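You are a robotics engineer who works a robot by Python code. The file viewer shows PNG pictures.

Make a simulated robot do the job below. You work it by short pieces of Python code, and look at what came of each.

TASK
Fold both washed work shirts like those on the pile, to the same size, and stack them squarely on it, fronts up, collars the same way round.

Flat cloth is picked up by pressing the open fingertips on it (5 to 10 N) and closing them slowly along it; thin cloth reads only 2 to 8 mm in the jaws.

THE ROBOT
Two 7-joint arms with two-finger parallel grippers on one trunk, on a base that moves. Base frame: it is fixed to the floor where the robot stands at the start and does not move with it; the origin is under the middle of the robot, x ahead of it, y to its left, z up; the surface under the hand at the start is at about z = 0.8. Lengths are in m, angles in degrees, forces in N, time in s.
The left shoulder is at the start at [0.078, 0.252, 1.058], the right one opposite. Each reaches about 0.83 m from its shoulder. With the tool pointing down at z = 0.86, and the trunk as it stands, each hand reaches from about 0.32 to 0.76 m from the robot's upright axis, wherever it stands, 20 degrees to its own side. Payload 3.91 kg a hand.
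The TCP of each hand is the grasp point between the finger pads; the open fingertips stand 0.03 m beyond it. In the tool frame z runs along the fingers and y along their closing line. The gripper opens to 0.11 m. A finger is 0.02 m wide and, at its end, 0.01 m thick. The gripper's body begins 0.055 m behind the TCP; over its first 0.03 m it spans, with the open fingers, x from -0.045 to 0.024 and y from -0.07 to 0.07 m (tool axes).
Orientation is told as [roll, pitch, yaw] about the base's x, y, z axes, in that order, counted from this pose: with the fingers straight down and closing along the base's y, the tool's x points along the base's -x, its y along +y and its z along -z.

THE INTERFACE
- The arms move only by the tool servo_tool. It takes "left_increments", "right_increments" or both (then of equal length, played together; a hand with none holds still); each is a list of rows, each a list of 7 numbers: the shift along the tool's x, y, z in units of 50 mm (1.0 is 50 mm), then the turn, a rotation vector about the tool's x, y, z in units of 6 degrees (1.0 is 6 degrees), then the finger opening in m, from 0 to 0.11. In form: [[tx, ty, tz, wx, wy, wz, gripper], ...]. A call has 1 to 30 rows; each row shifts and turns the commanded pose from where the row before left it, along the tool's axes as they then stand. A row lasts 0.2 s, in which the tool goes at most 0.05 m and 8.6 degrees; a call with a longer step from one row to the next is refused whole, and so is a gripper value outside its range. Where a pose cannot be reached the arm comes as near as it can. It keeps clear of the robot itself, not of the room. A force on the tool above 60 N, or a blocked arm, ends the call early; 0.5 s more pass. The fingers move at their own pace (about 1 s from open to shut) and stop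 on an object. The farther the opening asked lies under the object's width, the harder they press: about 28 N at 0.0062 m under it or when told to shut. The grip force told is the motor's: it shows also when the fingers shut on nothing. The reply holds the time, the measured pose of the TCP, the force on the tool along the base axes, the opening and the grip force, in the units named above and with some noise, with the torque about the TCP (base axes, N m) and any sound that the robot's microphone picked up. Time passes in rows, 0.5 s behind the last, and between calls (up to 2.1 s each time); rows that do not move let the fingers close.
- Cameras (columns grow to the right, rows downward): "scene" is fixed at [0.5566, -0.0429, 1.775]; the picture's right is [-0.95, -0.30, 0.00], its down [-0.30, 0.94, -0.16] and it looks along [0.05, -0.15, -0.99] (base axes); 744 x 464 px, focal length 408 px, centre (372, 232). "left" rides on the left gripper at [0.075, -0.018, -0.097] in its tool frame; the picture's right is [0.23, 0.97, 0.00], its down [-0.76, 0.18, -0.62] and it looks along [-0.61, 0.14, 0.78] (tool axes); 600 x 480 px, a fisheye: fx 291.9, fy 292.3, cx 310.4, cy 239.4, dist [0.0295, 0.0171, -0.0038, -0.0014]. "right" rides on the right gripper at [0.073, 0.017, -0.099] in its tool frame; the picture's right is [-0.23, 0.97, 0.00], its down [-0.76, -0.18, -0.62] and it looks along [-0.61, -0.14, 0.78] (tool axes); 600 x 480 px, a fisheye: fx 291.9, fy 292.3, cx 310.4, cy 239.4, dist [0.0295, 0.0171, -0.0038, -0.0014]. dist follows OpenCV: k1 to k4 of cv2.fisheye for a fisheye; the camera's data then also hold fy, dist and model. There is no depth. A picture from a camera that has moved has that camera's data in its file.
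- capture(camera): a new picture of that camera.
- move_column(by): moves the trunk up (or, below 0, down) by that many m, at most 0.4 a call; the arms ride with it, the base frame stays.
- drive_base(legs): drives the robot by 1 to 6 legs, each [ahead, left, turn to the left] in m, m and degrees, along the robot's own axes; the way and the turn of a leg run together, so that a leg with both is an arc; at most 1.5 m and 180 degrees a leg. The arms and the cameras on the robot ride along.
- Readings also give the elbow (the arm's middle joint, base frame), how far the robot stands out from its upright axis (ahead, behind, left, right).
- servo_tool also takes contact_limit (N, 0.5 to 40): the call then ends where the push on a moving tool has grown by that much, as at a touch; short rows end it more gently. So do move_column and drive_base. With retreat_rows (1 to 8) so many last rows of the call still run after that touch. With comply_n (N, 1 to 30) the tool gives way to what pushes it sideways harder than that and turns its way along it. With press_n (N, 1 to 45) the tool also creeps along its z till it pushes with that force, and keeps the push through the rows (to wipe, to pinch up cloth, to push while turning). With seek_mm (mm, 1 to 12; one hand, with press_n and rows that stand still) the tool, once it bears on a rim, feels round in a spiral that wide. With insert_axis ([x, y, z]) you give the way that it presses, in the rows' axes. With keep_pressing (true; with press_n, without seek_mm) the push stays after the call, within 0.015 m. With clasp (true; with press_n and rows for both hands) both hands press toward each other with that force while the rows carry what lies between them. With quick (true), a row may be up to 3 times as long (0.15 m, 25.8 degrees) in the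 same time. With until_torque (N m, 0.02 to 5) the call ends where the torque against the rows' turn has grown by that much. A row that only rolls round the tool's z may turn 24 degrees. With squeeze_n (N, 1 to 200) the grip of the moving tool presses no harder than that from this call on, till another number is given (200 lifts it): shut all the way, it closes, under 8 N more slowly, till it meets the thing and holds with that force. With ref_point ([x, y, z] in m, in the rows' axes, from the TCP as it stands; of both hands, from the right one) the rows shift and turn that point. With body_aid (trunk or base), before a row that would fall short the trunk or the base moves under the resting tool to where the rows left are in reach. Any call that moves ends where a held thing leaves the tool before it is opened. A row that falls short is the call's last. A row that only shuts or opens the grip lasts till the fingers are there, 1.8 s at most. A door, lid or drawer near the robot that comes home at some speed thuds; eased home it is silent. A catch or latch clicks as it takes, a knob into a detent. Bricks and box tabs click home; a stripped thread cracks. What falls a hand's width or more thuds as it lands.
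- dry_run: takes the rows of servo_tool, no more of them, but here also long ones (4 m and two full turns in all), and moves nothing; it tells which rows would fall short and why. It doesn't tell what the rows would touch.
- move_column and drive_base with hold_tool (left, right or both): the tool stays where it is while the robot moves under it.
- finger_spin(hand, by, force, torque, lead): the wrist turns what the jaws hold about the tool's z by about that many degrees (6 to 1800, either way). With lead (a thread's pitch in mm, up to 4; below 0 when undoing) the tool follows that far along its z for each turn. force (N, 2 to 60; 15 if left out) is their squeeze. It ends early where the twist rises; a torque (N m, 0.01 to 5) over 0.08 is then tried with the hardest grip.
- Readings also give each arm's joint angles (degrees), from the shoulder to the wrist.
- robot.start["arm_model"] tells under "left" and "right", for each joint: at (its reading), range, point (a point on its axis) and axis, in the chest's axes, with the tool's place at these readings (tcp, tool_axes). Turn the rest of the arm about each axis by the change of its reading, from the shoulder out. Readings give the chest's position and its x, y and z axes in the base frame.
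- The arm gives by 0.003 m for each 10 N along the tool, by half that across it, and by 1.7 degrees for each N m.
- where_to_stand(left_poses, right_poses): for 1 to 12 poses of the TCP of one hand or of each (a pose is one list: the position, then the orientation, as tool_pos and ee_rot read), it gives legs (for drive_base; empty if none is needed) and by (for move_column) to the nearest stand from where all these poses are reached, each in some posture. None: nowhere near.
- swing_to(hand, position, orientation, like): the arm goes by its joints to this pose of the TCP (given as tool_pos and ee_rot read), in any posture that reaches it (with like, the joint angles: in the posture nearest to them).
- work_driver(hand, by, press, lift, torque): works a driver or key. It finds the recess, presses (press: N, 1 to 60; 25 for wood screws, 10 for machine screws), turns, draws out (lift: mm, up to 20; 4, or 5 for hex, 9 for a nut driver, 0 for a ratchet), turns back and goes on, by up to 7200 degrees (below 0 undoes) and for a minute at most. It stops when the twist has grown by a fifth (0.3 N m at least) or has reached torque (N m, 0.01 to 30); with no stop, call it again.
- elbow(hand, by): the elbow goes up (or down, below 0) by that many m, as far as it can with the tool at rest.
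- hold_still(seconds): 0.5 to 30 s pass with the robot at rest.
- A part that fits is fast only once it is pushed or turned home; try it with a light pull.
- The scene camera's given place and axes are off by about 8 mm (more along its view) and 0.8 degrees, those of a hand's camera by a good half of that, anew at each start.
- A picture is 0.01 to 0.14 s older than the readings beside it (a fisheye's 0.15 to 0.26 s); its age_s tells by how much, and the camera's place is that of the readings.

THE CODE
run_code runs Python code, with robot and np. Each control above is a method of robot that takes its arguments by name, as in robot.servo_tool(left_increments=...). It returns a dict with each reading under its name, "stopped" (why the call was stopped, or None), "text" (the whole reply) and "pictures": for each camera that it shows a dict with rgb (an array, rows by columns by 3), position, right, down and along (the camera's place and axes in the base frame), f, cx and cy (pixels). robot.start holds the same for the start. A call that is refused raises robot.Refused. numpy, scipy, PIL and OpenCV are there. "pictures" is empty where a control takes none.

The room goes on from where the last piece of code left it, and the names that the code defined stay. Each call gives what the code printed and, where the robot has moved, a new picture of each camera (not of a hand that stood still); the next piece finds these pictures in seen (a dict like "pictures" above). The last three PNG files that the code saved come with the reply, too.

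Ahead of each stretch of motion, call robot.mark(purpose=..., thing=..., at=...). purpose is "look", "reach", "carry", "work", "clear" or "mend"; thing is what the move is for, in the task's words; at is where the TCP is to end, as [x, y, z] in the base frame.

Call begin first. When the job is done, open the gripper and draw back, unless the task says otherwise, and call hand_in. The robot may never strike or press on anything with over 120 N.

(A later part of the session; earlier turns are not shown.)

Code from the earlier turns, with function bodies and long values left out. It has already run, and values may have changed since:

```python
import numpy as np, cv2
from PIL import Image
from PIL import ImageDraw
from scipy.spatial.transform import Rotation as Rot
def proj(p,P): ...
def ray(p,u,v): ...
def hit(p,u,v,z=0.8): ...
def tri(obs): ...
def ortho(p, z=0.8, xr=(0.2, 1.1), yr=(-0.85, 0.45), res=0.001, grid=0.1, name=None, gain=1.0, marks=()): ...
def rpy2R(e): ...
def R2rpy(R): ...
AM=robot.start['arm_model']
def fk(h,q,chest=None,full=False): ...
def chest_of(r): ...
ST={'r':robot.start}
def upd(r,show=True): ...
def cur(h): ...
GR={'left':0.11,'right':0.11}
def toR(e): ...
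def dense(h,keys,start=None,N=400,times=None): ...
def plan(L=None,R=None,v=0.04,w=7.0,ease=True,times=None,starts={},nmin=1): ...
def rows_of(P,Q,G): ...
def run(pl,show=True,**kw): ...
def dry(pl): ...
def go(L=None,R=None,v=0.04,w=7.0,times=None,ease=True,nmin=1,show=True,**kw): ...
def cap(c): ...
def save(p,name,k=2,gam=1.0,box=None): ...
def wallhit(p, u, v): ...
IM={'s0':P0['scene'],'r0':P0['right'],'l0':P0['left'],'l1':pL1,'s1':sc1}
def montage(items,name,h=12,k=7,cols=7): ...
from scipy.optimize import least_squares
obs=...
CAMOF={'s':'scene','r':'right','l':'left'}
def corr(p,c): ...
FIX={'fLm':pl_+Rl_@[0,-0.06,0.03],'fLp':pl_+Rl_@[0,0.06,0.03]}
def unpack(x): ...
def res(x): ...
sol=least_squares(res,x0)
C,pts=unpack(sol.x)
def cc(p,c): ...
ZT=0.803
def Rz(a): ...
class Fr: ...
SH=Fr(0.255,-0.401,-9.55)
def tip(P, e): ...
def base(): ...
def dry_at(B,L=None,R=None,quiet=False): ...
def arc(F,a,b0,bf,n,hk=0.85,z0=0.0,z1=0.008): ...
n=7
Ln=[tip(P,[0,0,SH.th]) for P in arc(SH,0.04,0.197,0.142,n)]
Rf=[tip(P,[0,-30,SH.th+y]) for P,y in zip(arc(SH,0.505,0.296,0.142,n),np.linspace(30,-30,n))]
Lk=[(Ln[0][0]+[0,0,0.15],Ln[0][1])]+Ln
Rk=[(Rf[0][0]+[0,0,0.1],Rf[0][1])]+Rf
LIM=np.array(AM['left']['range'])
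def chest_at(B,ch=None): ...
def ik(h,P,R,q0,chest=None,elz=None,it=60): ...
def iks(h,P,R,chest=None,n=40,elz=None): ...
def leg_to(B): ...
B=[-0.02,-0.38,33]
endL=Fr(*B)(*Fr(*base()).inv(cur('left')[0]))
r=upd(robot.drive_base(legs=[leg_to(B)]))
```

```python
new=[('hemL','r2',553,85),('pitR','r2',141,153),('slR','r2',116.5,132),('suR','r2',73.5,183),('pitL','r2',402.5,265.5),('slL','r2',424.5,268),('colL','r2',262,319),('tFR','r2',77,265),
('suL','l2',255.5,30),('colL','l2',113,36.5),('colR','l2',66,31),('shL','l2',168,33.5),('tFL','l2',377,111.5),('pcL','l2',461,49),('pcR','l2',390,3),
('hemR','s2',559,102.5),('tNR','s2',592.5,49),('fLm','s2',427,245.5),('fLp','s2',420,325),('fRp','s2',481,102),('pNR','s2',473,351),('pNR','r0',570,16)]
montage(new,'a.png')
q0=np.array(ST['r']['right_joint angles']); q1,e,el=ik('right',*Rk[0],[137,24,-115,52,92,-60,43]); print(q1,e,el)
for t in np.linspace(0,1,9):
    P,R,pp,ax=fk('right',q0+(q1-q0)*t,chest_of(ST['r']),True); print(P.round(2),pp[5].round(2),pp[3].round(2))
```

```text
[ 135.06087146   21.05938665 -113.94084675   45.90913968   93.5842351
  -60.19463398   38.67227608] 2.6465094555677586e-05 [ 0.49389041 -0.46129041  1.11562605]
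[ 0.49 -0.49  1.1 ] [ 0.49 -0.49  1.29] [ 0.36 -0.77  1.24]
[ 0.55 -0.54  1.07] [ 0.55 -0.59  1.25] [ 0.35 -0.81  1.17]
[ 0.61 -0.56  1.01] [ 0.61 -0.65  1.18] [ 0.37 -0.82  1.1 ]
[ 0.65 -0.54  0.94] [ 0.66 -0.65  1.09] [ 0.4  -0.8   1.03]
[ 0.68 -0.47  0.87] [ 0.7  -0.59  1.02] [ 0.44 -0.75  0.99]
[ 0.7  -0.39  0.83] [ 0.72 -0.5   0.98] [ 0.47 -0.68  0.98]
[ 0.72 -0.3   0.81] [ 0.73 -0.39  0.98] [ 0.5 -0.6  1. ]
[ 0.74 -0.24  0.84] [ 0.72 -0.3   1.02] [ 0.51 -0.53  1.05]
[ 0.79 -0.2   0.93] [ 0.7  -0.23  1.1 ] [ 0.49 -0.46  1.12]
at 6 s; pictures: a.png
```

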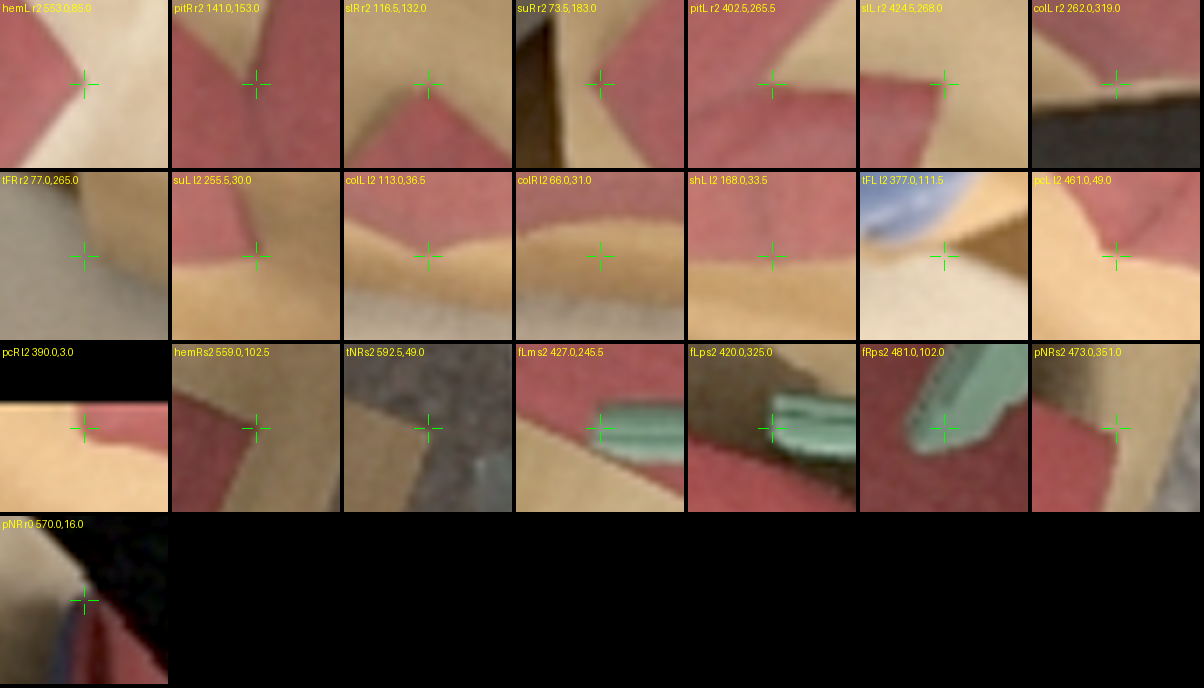

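```python
obs+=[('hemL','r2',553,85),('pitR','r2',140,153),('slR','r2',116.5,131.7),('suR','r2',73.2,183),('pitL','r2',401,265.5),('slL','r2',424.8,267.5),('colL','r2',262,319.3),('tFR','r2',77,265),
('suL','l2',255.7,30),('colL','l2',113,36.5),('shL','l2',167.5,34),('pcL','l2',459.5,48.3),('pcR','l2',390,4.5),
('hemR','s2',559.3,101.5),('tNR','s2',593,48.7),('fLm2','s2',425.8,246),('fLp2','s2',419.6,324.5),('fRp2','s2',479.5,104)]
pl_,Rl_=cur('left'); FIX.update(fLm2=pl_+Rl_@[0,-0.06,0.03],fLp2=pl_+Rl_@[0,0.06,0.03]); pl_,Rl_=cur('right'); FIX['fRp2']=pl_+Rl_@[0,0.06,0.03]
def fit(x0):
    hk=sorted({o[1] for o in obs if o[1][0]!='s'})
    def res(x):
        C,pts=unpack(x); r=[]; E={k:x[48+6*i:54+6*i] for i,k in enumerate(hk)}
        cams={k:corr(IM[k],C[CAMOF[k[0]]]+E.get(k,0)) for k in {o[1] for o in obs}}
        for n,im,u,v in obs: r+=list((proj(cams[im],pts[n])-[u,v])/(2 if n[:2] in('fL','fR','tF') else 0.6))
        r+=list(x[0:3]/np.radians(0.6))+list(x[3:6]/0.008)
        for o in(6,12): r+=list(x[o:o+3]/np.radians(0.4))+list(x[o+3:o+6]/0.004)
        for k in hk: r+=list(E[k][:3]/np.radians(0.3))+list(E[k][3:]/0.002)
        r+=[(x[18]-ZPRI[0])/ZPRI[1],x[22]/0.01]
        return np.array(r)
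    sol=least_squares(res,np.r_[x0[:48],np.zeros(6*len(hk))]); C,pts=unpack(sol.x)
    for c in C: print(c,np.round(np.degrees(C[c][:3]),2),np.round(C[c][3:],4))
    print('z',sol.x[18],'shirt',sol.x[19:21],np.degrees(sol.x[21]),sol.x[22:34].reshape(6,2).round(3).tolist()); print('table',sol.x[34:39],np.degrees(sol.x[36]))
    print({n:pts[n].round(3).tolist() for n in pts if n[0]!='f' or n=='flame'})
    print('rms',np.sqrt(np.mean(sol.fun[:2*len(obs)]**2)),'max',[ (obs[i][:2],sol.fun[2*i:2*i+2].round(1).tolist()) for i in range(len(obs)) if abs(sol.fun[2*i:2*i+2]).max()>1.5])
    return sol,C,pts
ZPRI=(0.8,0.01)
sol,CAL,pts=fit(sol.x)
ortho(cc(IM['s2'],'scene'),z=pts['flame'][2],name='b.png',xr=(0.2,0.75),yr=(-0.1,0.4),res=0.0006,grid=0.05)
```

```text
scene [-0.09  0.61 -0.26] [ 0.0084  0.0097 -0.0081]
left [-0.11 -0.26  0.55] [0.0009 0.0047 0.0051]
right [ 0.26 -0.17 -0.23] [-0.0006 -0.0008 -0.0015]
z 0.802032413423892 shirt [ 0.26464294 -0.40931373] -8.900508486275154 [[0.0, 0.248], [0.415, 0.249], [0.396, 0.296], [0.529, 0.379], [0.64, 0.208], [0.701, 0.078]]
table [ 0.28455649  0.33143875 -0.09366481  1.16550339  0.7946833 ] -5.366598172426615
{'hemL': [0.303, -0.164, 0.804], 'hemR': [0.226, -0.654, 0.804], 'pitL': [0.713, -0.227, 0.804], 'pitR': [0.636, -0.719, 0.804], 'slL': [0.701, -0.178, 0.804], 'slR': [0.61, -0.763, 0.804], 'suL': [0.846, -0.117, 0.804], 'suR': [0.729, -0.865, 0.804], 'shL': [0.929, -0.302, 0.804], 'shR': [0.864, -0.714, 0.804], 'colL': [0.969, -0.44, 0.804], 'colR': [0.945, -0.595, 0.804], 'tNL': [0.285, 0.331, 0.802], 'tNR': [0.176, -0.829, 0.802], 'tFL': [1.076, 0.257, 0.802], 'tFR': [0.967, -0.903, 0.802], 'pcR': [0.636, 0.046, 0.821], 'pcL': [0.645, 0.195, 0.819], 'flame': [0.473, 0.133, 0.831]}
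rms 0.5305309255625612 max []
at 6 s; pictures: b.png
```

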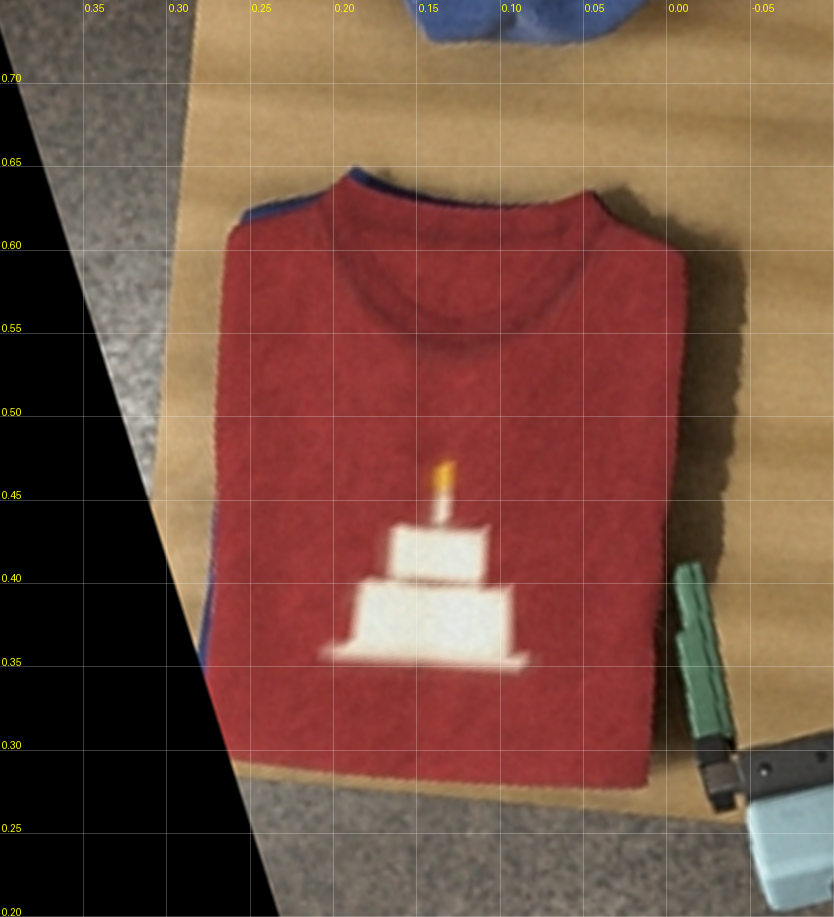

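```python
SH=Fr(0.2646,-0.4093,-8.9)
tg=[0.73,-0.22,1.0]; e=[0,-30,22]
q1,er,el=ik('right',np.array(tg),toR(e),[137,24,-105,52,92,-60,43]); print(q1,er,el)
robot.mark(purpose="reach",thing="left sleeve of the red work shirt",at=tg)
try:
    r=upd(robot.swing_to(hand='right',position=tg,orientation=e,like=[float(x) for x in q1]))
except robot.Refused as ex: print('refused',ex)
```

```text
[ 144.30940131   31.43444274 -110.05275446   69.44480848   87.90135323
  -68.32120661   49.13504655] 2.0500547921829515e-06 [ 0.49433602 -0.52658515  1.15918228]
t 11.5 stopped: None
  left [0.4421, -0.0843, 1.1499] [-0.3, -54.8, 12.3] F [-0.1, -0.3, 0.3] w 0.11 g 0.0 q [143.1, 21.9, -77.3, 106.4, -115.9, 81.6, -112.6] el [0.1082, 0.1189, 1.1768]
  right [0.73, -0.22, 1.0002] [0.1, -30.0, 22.0] F [-0.6, -0.4, 0.0] w 0.11 g 0.1 q [141.5, 32.3, -104.8, 69.3, 84.5, -70.8, 48.6] el [0.4971, -0.5279, 1.147]
   robot x, y, heading: [-0.0241, -0.3744, 32.1]
at 11 s; pictures: scene, right
```

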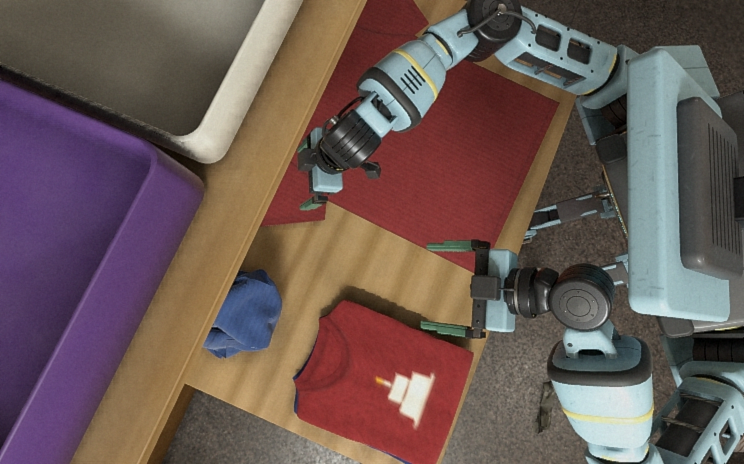

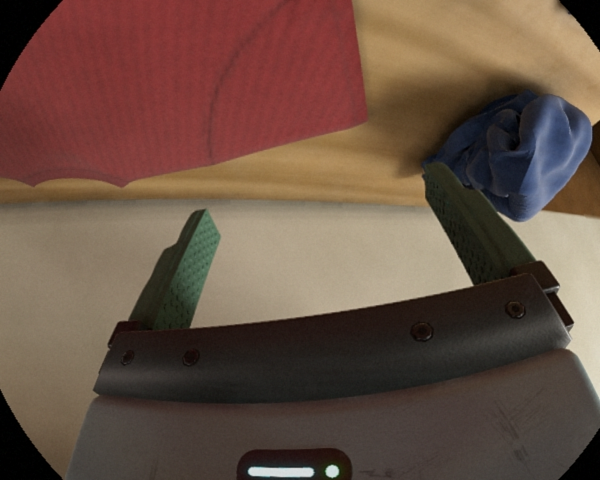

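```python
IM['r3']=cap('right'); save(IM['r3'],'c.png',4,0.7,box=(400,60,600,250))
ZT=0.802
eN=[0,0,SH.th]; eF=[0,-30,SH.th+32]
N0=SH(0.04,0.2185,ZT); F0=SH(0.4905,0.316,ZT)
pN,RN=tip(N0+[0,0,0.02],eN); pF,RF=tip(F0+[0,0,0.02],eF)
pl=plan(L=[(pN+[0.04,0.03,0.10],[0,-12,-5],0.06),(pN,RN,0.045)],R=[(pF+[-0.01,0,0.05],RF,0.06),(pF,RF,0.05)])
r=dry(pl)
if r.get('every row is in reach'):
    robot.mark(purpose="reach",thing="left side of the red work shirt",at=[float(x) for x in pN])
    r=run(pl)
    for h,nm,P in(('left','a.png',N0),('right','b.png',F0)):
        p=cc(cap(h),h); ortho(p,z=ZT+0.002,name=nm,xr=(P[0]-0.12,P[0]+0.12),yr=(P[1]-0.15,P[1]+0.15),res=0.0004,grid=0.02,marks=[P,[pts[k] for k in('hemR','hemL','pitL','slL','suL','shL')]])
```

```text
11 rows: every row is in reach
at 11 s; pictures: scene, c.png
```

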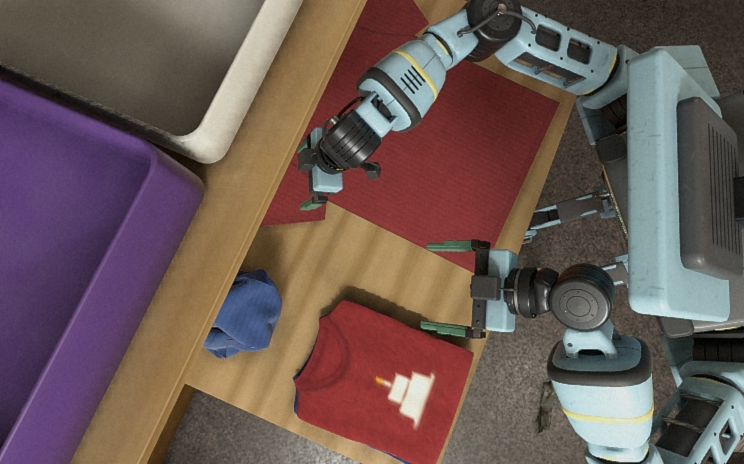

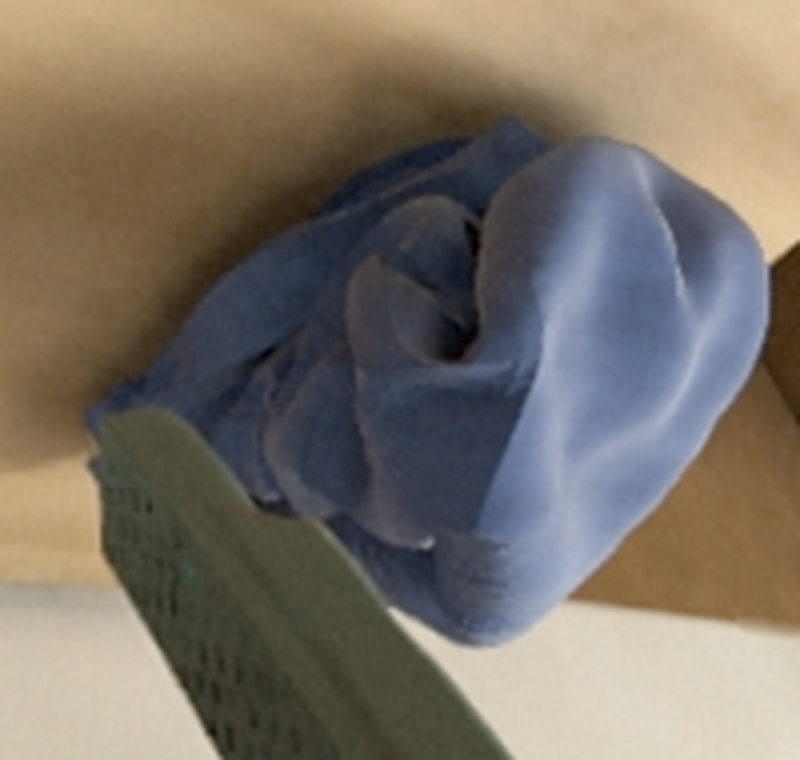

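```python
def okd(r): return r['text'].startswith('every row')
robot.mark(purpose="reach",thing="left side of the red work shirt",at=[float(x) for x in pN])
r=run(pl)
def close_view(h,P,nm,marks=(),s=0.12,z=None):
    p=cc(cap(h),h); ortho(p,z=ZT+0.002 if z is None else z,name=nm,xr=(P[0]-s,P[0]+s),yr=(P[1]-s*1.25,P[1]+s*1.25),res=s/300,grid=0.02,marks=[P]+list(marks)); return p
for h,nm,P in(('left','a.png',N0),('right','b.png',F0)):
    close_view(h,P,nm,[[pts[k] for k in('hemR','hemL','pitL','slL','suL','shL')]])
```

```text
t 14.4 stopped: None
  left [0.3379, -0.1994, 0.8518] [0.0, -0.1, -8.8] F [0.2, 0.0, 0.1] w 0.0441 g 0.0 q [121.6, 7.5, -92.0, 105.2, -91.5, 88.1, -123.2] el [0.1841, 0.0681, 1.052]
  right [0.7839, -0.1786, 0.8525] [-0.1, -29.9, 22.9] F [-0.6, -0.3, 0.2] w 0.051 g 0.1 q [123.9, 18.8, -105.4, 41.7, 84.0, -56.3, 37.8] el [0.4928, -0.4441, 1.0581]
   left joints allow a turn about the tool's z of: [40.0, -290.0] | right joints allow a turn about the tool's z of: [130.0, -210.0] | robot x, y, heading: [-0.0241, -0.3744, 32.1]
at 14 s; pictures: scene, right, left, a.png, b.png
```

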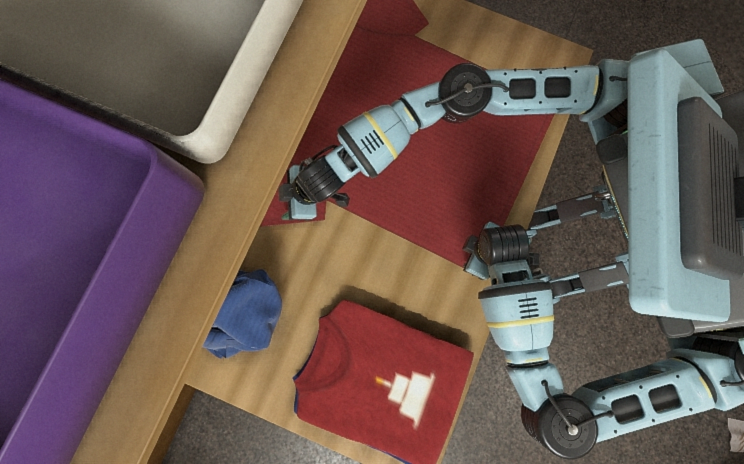

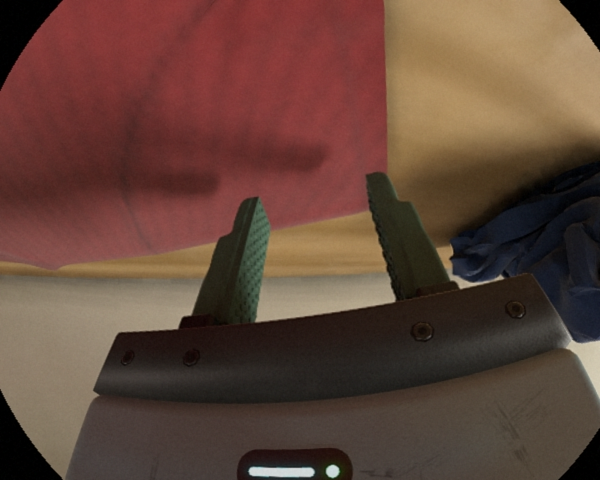

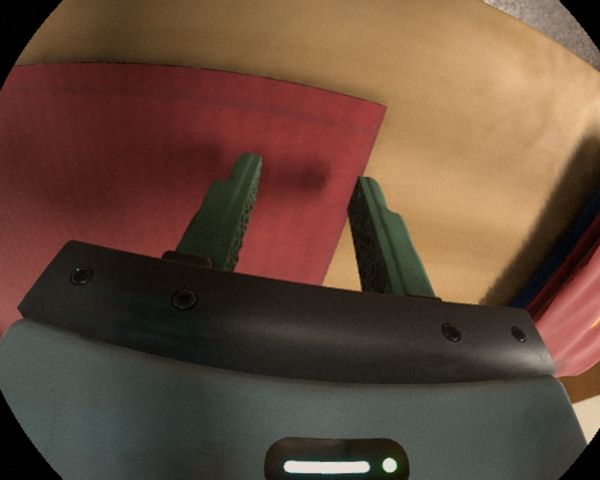

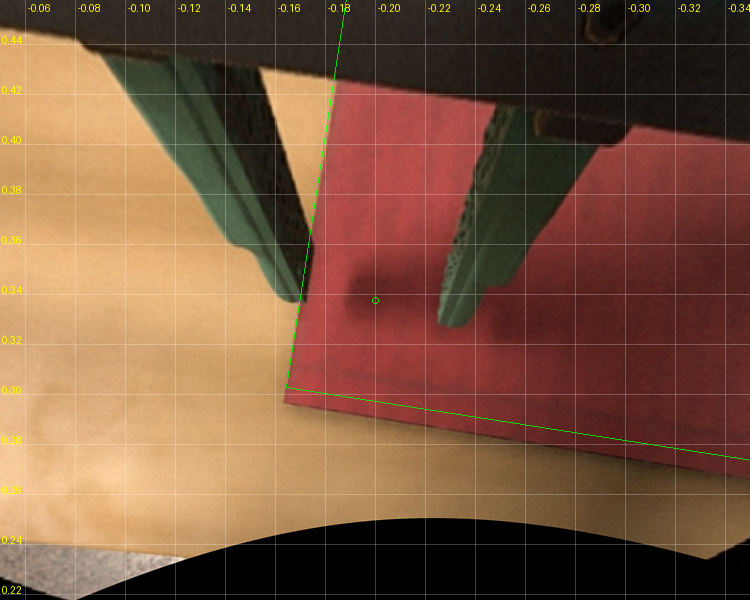

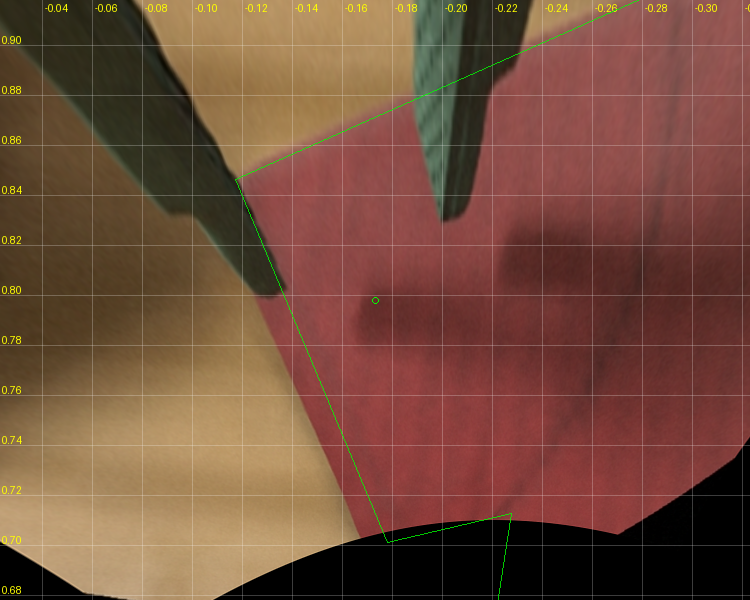

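```python
F0=F0+0.005*(Rz(SH.th+32)@[0,1,0])
pN,RN=tip(N0+[0,0,0.004],eN); pF,RF=tip(F0+[0,0,0.004],eF)
robot.mark(purpose="reach",thing="left side of the red work shirt",at=[float(x) for x in pN])
r=go(L=[(pN,RN)],R=[(pF,RF)],v=0.01,ease=False,contact_limit=5)
def still(hs,n,g=None): return {h+'_increments':[[0,0,0,0,0,0,GR[h] if g is None else g]]*n for h in hs}
r=upd(robot.servo_tool(**still(('left','right'),4),press_n=7))
```

```text
t 15.5 stopped: None
  left [0.338, -0.1997, 0.836] [0.0, -0.1, -8.8] F [0.0, 0.1, 0.1] w 0.0441 g 0.0 q [120.2, 7.4, -93.4, 105.0, -93.2, 87.0, -123.2] el [0.1842, 0.067, 1.0431]
  right [0.7831, -0.1746, 0.8373] [-0.1, -29.9, 23.4] F [-0.7, -0.3, 0.1] w 0.051 g 0.1 q [122.1, 17.8, -105.0, 39.9, 83.7, -55.0, 37.0] el [0.4911, -0.438, 1.0489]
   left joints allow a turn about the tool's z of: [40.0, -300.0] | right joints allow a turn about the tool's z of: [130.0, -210.0] | robot x, y, heading: [-0.0241, -0.3744, 32.1]
t 16.8 stopped: None
  left [0.3379, -0.1999, 0.8316] [-0.2, -0.2, -8.8] F [0.2, 1.4, 7.0] w 0.044 g 0.1 q [119.7, 7.5, -93.7, 104.8, -93.8, 86.5, -123.3] el [0.183, 0.068, 1.0399]
  right [0.786, -0.1722, 0.8321] [-0.1, -30.5, 23.3] F [-1.8, -1.1, 4.7] w 0.05 g 0.0 q [121.1, 16.5, -104.5, 37.3, 83.6, -54.1, 35.8] el [0.4882, -0.4312, 1.0429]
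   left joints allow a turn about the tool's z of: [40.0, -300.0] | right joints allow a turn about the tool's z of: [130.0, -200.0] | robot x, y, heading: [-0.0241, -0.3744, 32.1]
at 17 s; pictures: scene, right, left
```

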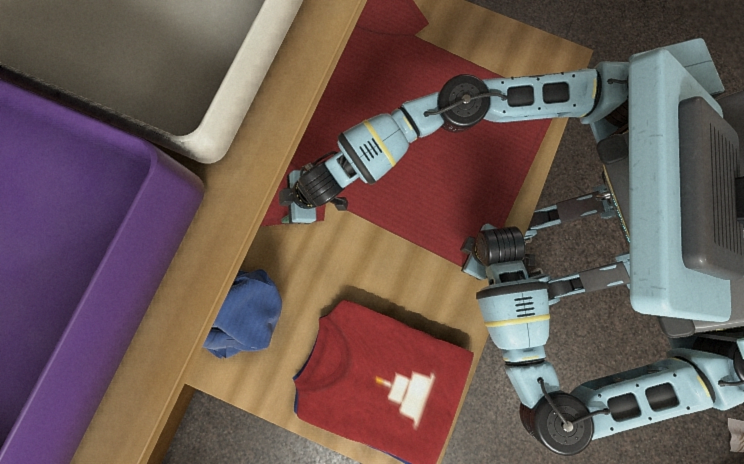

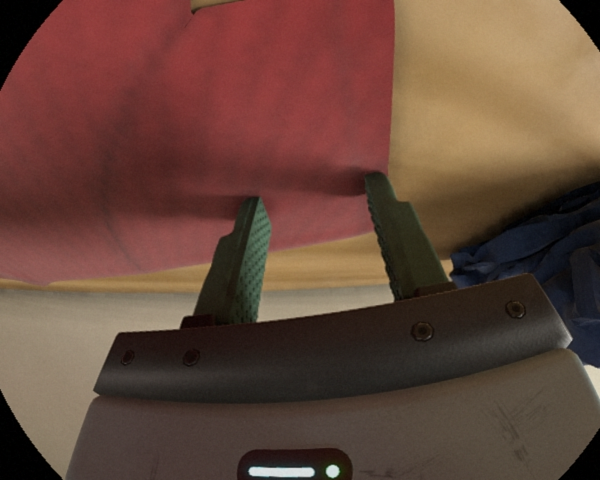

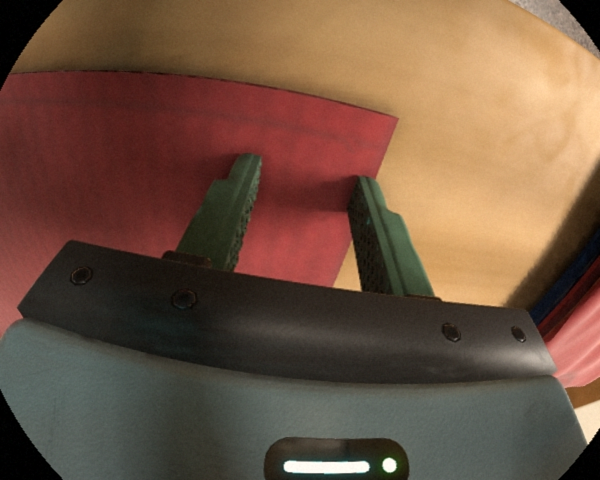

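```python
def pinch_rows(w0,side,n=9,wend=0.004,still_n=2):
    # side: direction (tool y) in which the TCP shifts; +-1 keeps that finger still, 0 closes evenly
    ws=np.linspace(w0,0.013,n); rows=[[0,0,0,0,0,0,w0]]
    for a,b in zip(ws[:-1],ws[1:]): rows.append([0,float(side*(a-b)/2/0.05),0,0,0,0,float(b)])
    rows.append([0,float(side*(0.013-wend)/2/0.05),0,0,0,0,0.0])
    return rows+[[0,0,0,0,0,0,0.0]]*still_n
robot.mark(purpose="work",thing="left side of the red work shirt",at=[float(x) for x in tip(SH(0.04,0.198,ZT),eN)[0]])
r=upd(robot.servo_tool(left_increments=pinch_rows(0.045,-1),right_increments=pinch_rows(0.05,-1),press_n=7)); GR.update(left=0,right=0)
save(cap('left'),'a.png',3,0.8,box=(130,40,480,300)); save(cap('right'),'b.png',3,0.8,box=(130,40,480,330))
```

```text
t 19.4 stopped: None
  left [0.3352, -0.2193, 0.8319] [0.0, -0.1, -9.0] F [0.0, 1.9, 7.0] w 0.0052 g 5.5 q [119.6, 4.6, -93.6, 104.3, -93.8, 87.0, -121.2] el [0.1932, 0.0528, 1.0401]
  right [0.7956, -0.1916, 0.8322] [0.0, -30.7, 23.5] F [-1.8, 1.3, 7.1] w 0.0043 g 7.0 q [121.0, 19.6, -103.7, 39.3, 83.3, -53.5, 34.4] el [0.4941, -0.4481, 1.0429]
   left joints allow a turn about the tool's z of: [50.0, -300.0] | right joints allow a turn about the tool's z of: [140.0, -200.0] | robot x, y, heading: [-0.0241, -0.3744, 32.1]
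at 19 s; pictures: scene, right, left, a.png, b.png
```

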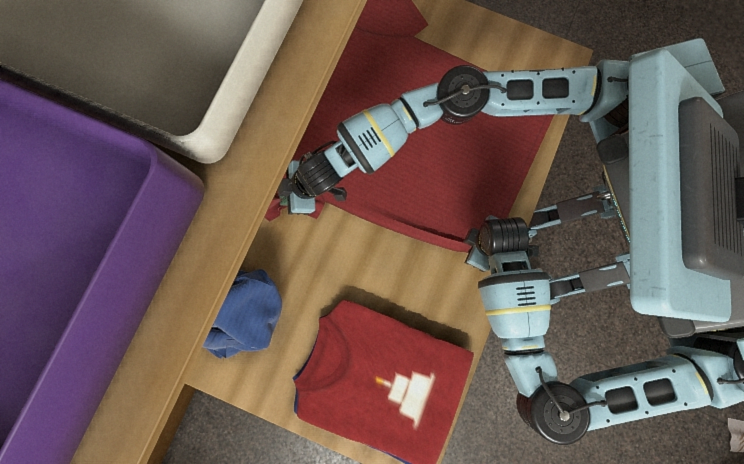

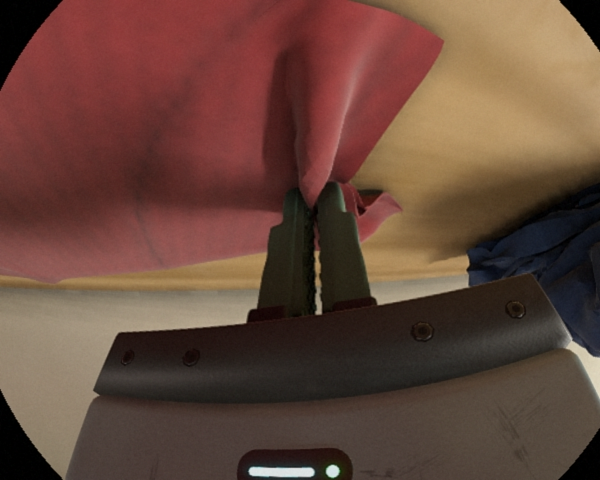

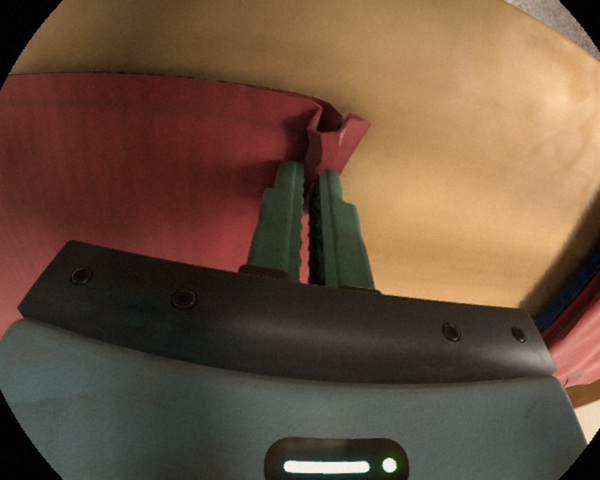

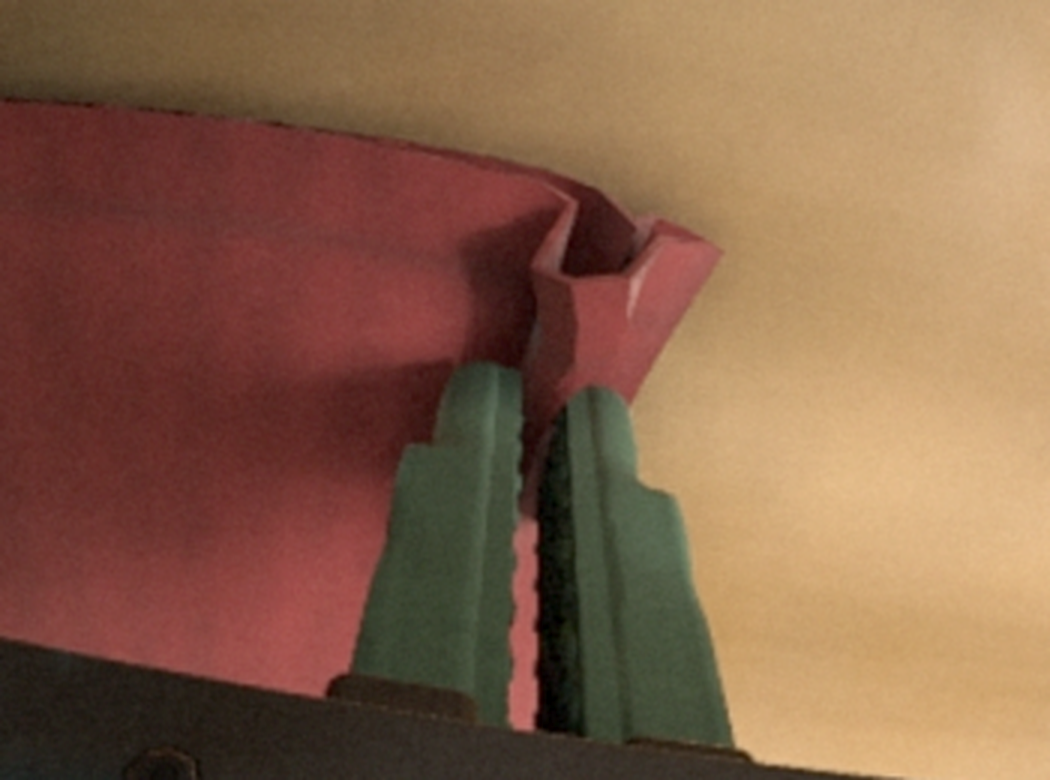

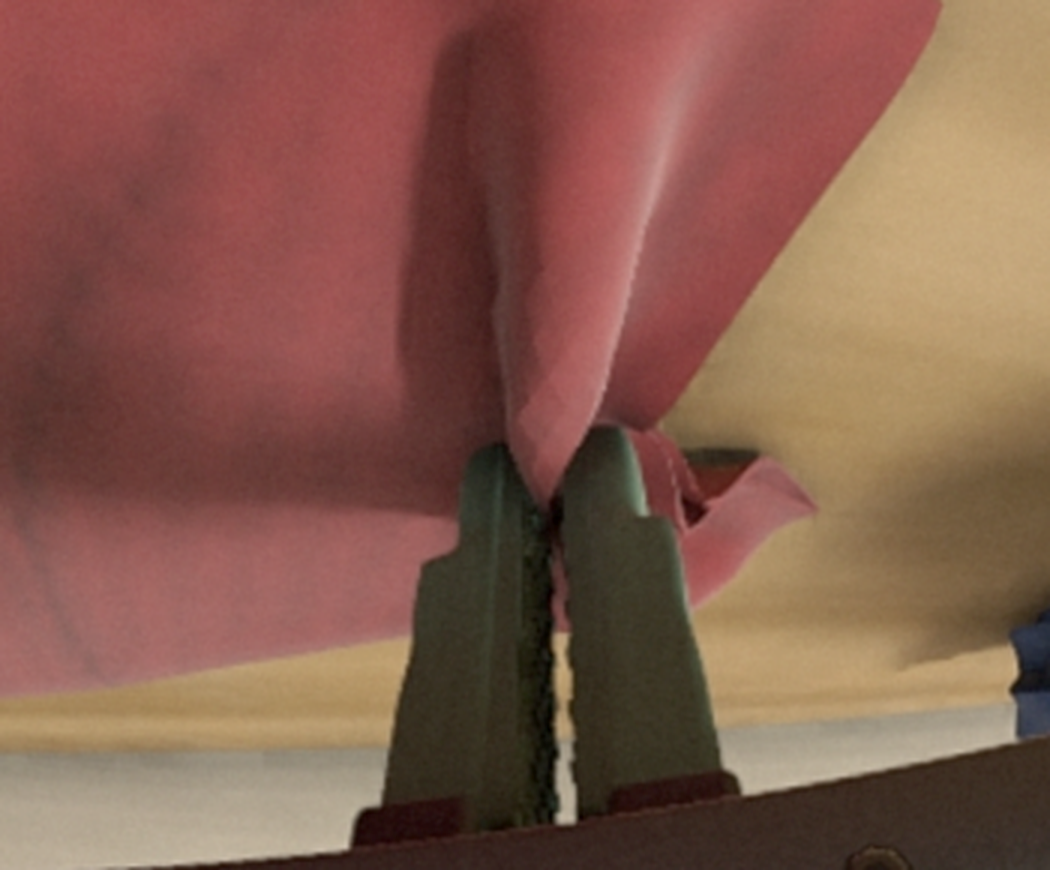

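```python
def tipof(h):
    p,R=cur(h); return p+0.03*R[:,2]-[0,0,0.01*abs(R[2,0])]
print(SH.inv(tipof('left')),SH.inv(tipof('right')))
BF=0.14
aN,bN=SH.inv(tipof('left'))[:2]; aF,bF=SH.inv(tipof('right'))[:2]
def fold_keys(ts,hk=0.9):
    L=[tip(SH(aN,BF+(bN-BF)*np.cos(t),ZT+0.008*t/np.pi+1.05*(bN-BF)*np.sin(t)),eN) for t in ts]
    R=[tip(SH(aF,BF+(bF-BF)*np.cos(t),ZT+0.008*t/np.pi+hk*(bF-BF)*np.sin(t)),[0,-30,SH.th+32*np.cos(t)]) for t in ts]
    return L,R
L,R=fold_keys(np.radians([20,40,60,80,100]))
pl=plan(L,R,v=0.025,times=np.arange(1,6)); r=dry(pl)
if okd(r):
    robot.mark(purpose="work",thing="left side of the red work shirt",at=[float(x) for x in R[-1][0]])
    r=run(pl)
    save(cap('left'),'a.png',2,0.8); save(cap('right'),'b.png',2,0.8); save(cap('scene'),'c.png',3,0.8,box=(250,0,620,330))
```

```text
[0.04040735 0.19863484 0.80188259] [0.50385821 0.30543696 0.801299  ]
13 rows: every row is in reach
t 22.4 stopped: None
  left [0.3247, -0.2875, 0.8938] [0.0, 0.0, -9.0] F [0.3, 0.2, 0.0] w 0.005 g 5.4 q [124.8, -5.3, -87.5, 102.1, -87.2, 91.8, -113.6] el [0.2191, 0.0019, 1.0729]
  right [0.7668, -0.3745, 0.9795] [-0.4, -29.8, -14.2] F [-0.7, -0.5, -0.1] w 0.0042 g 6.5 q [143.3, 44.8, -109.6, 75.0, 76.3, -81.9, 76.2] el [0.496, -0.601, 1.1399]
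   left joints allow a turn about the tool's z of: [50.0, -290.0] | right joints allow a turn about the tool's z of: [100.0, -250.0] | robot x, y, heading: [-0.0241, -0.3744, 32.1]
at 24 s; pictures: scene, right, left, a.png, b.png, c.png
```

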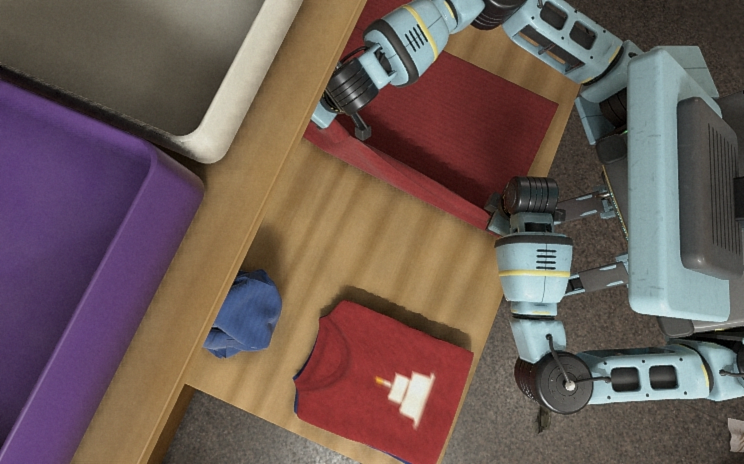

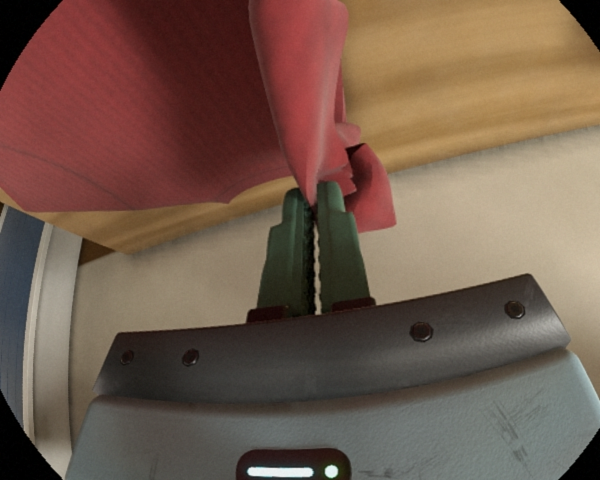

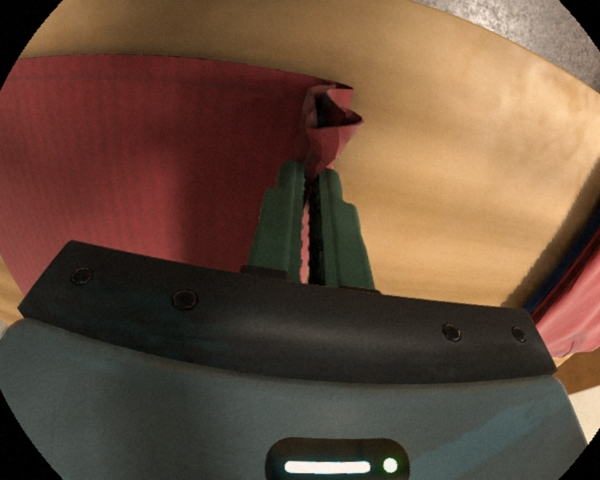

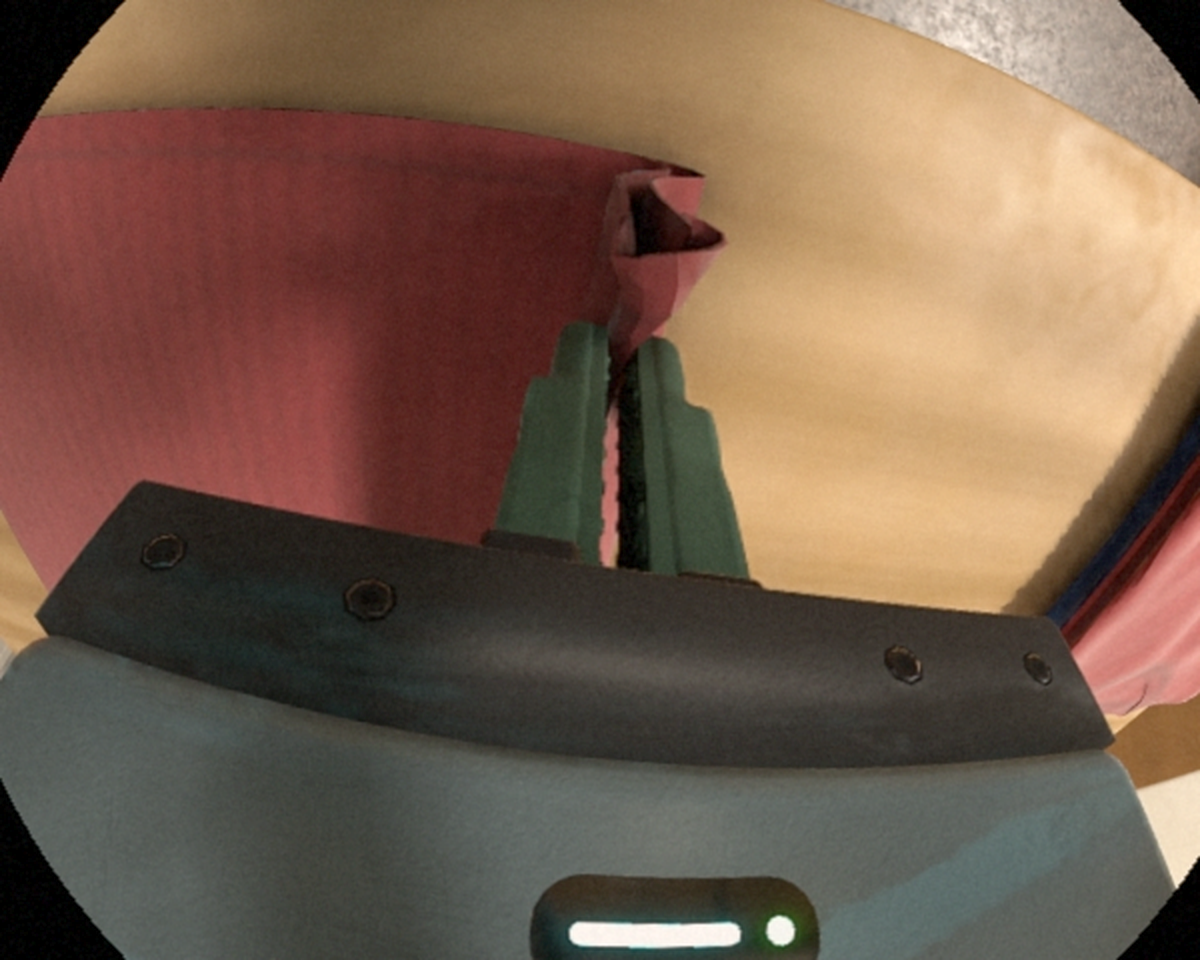

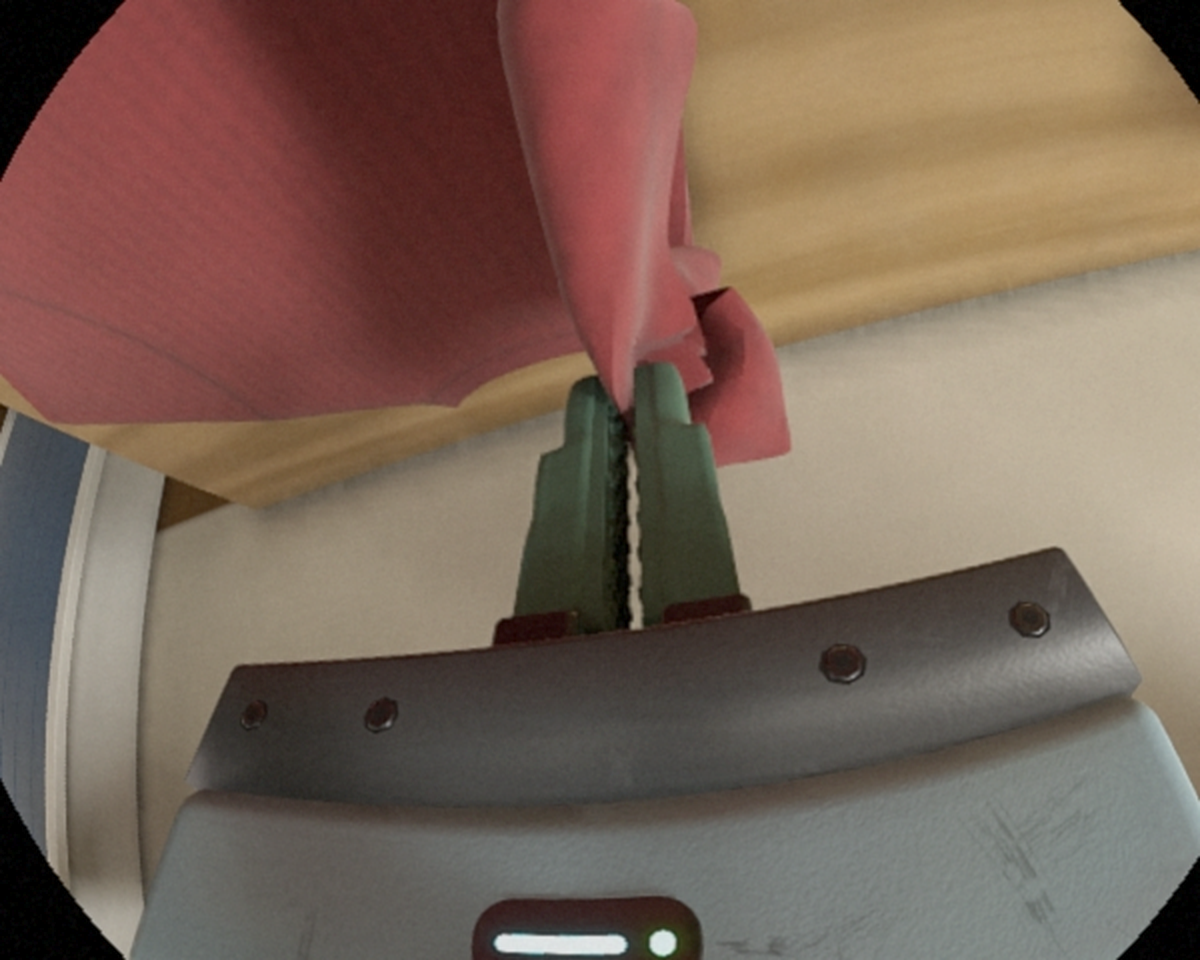

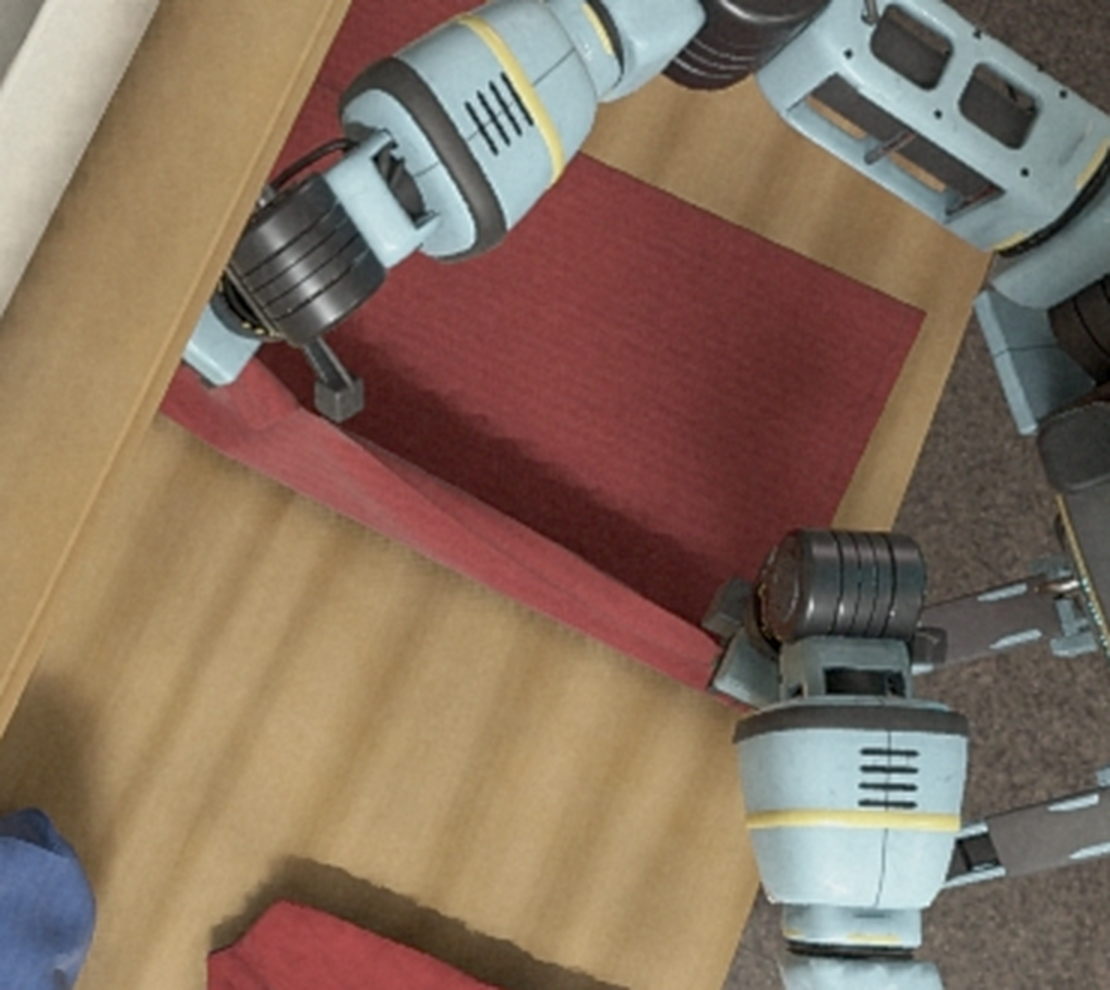

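```python
L=[tip(SH(aN,b,ZT+z),eN) for b,z in((0.10,0.06),(0.07,0.042),(0.048,0.016))]
R=[tip(SH(aF,b,ZT+z),[0,-30,SH.th+y]) for b,z,y in((0.04,0.125,-18),(-0.015,0.075,-27),(-0.045,0.018,-32))]
pl=plan(L,R,v=0.025,times=np.arange(1,4)); r=dry(pl)
def shview(p,nm,F=None,ar=(-0.08,0.78),br=(-0.42,0.42),z=None,res=0.0009,lines=(0.137,-0.137),gam=0.75,alines=()):
    F=F or SH; z=ZT+0.004 if z is None else z
    As=np.arange(ar[1],ar[0],-res); Bs=np.arange(br[1],br[0],-res); A,Bb=np.meshgrid(As,Bs,indexing='ij')
    P=np.stack([A,Bb,np.full_like(A,z)],-1)@F.R.T+F.O; uv=proj(p,P).astype(np.float32)
    im=cv2.remap(np.ascontiguousarray(p['rgb']),uv[...,0],uv[...,1],cv2.INTER_CUBIC); im=(255*(im/255.)**gam).astype(np.uint8)
    I=Image.fromarray(im); D=ImageDraw.Draw(I,'RGBA'); g=0.05
    for a in np.arange(np.ceil(ar[0]/g)*g,ar[1],g):
        y=(ar[1]-a)/res; D.line([0,y,I.width,y],fill=(255,255,255,35)); D.text((2,y-11),f'{a:.2f}',fill=(255,255,0))
    for b in np.arange(np.ceil(br[0]/g)*g,br[1],g):
        x=(br[1]-b)/res; D.line([x,0,x,I.height],fill=(255,255,255,35)); D.text((x+2,2),f'{b:.2f}',fill=(255,255,0))
    for b in lines: x=(br[1]-b)/res; D.line([x,0,x,I.height],fill=(0,255,0,130))
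    for a in alines: y=(ar[1]-a)/res; D.line([0,y,I.width,y],fill=(0,255,0,130))
    I.save(nm)
def scn(): return cc(cap('scene'),'scene')
def hc(h): return cc(cap(h),h)
if okd(r):
    robot.mark(purpose="work",thing="left side of the red work shirt",at=[float(x) for x in R[-1][0]])
    r=run(pl); shview(scn(),'a.png'); save(cap('left'),'b.png',2,0.8)
```

```text
10 rows: left hand would fall short: row 7, 9, 10 (row 7: the arm would meet the robot's body; short by 0.009 m and 0.0 degrees; the last pose is in reach with the trunk moved by 0.05 m; with body_aid the robot looks for a place from which the rows are in reach)
at 24 s; pictures: scene
```

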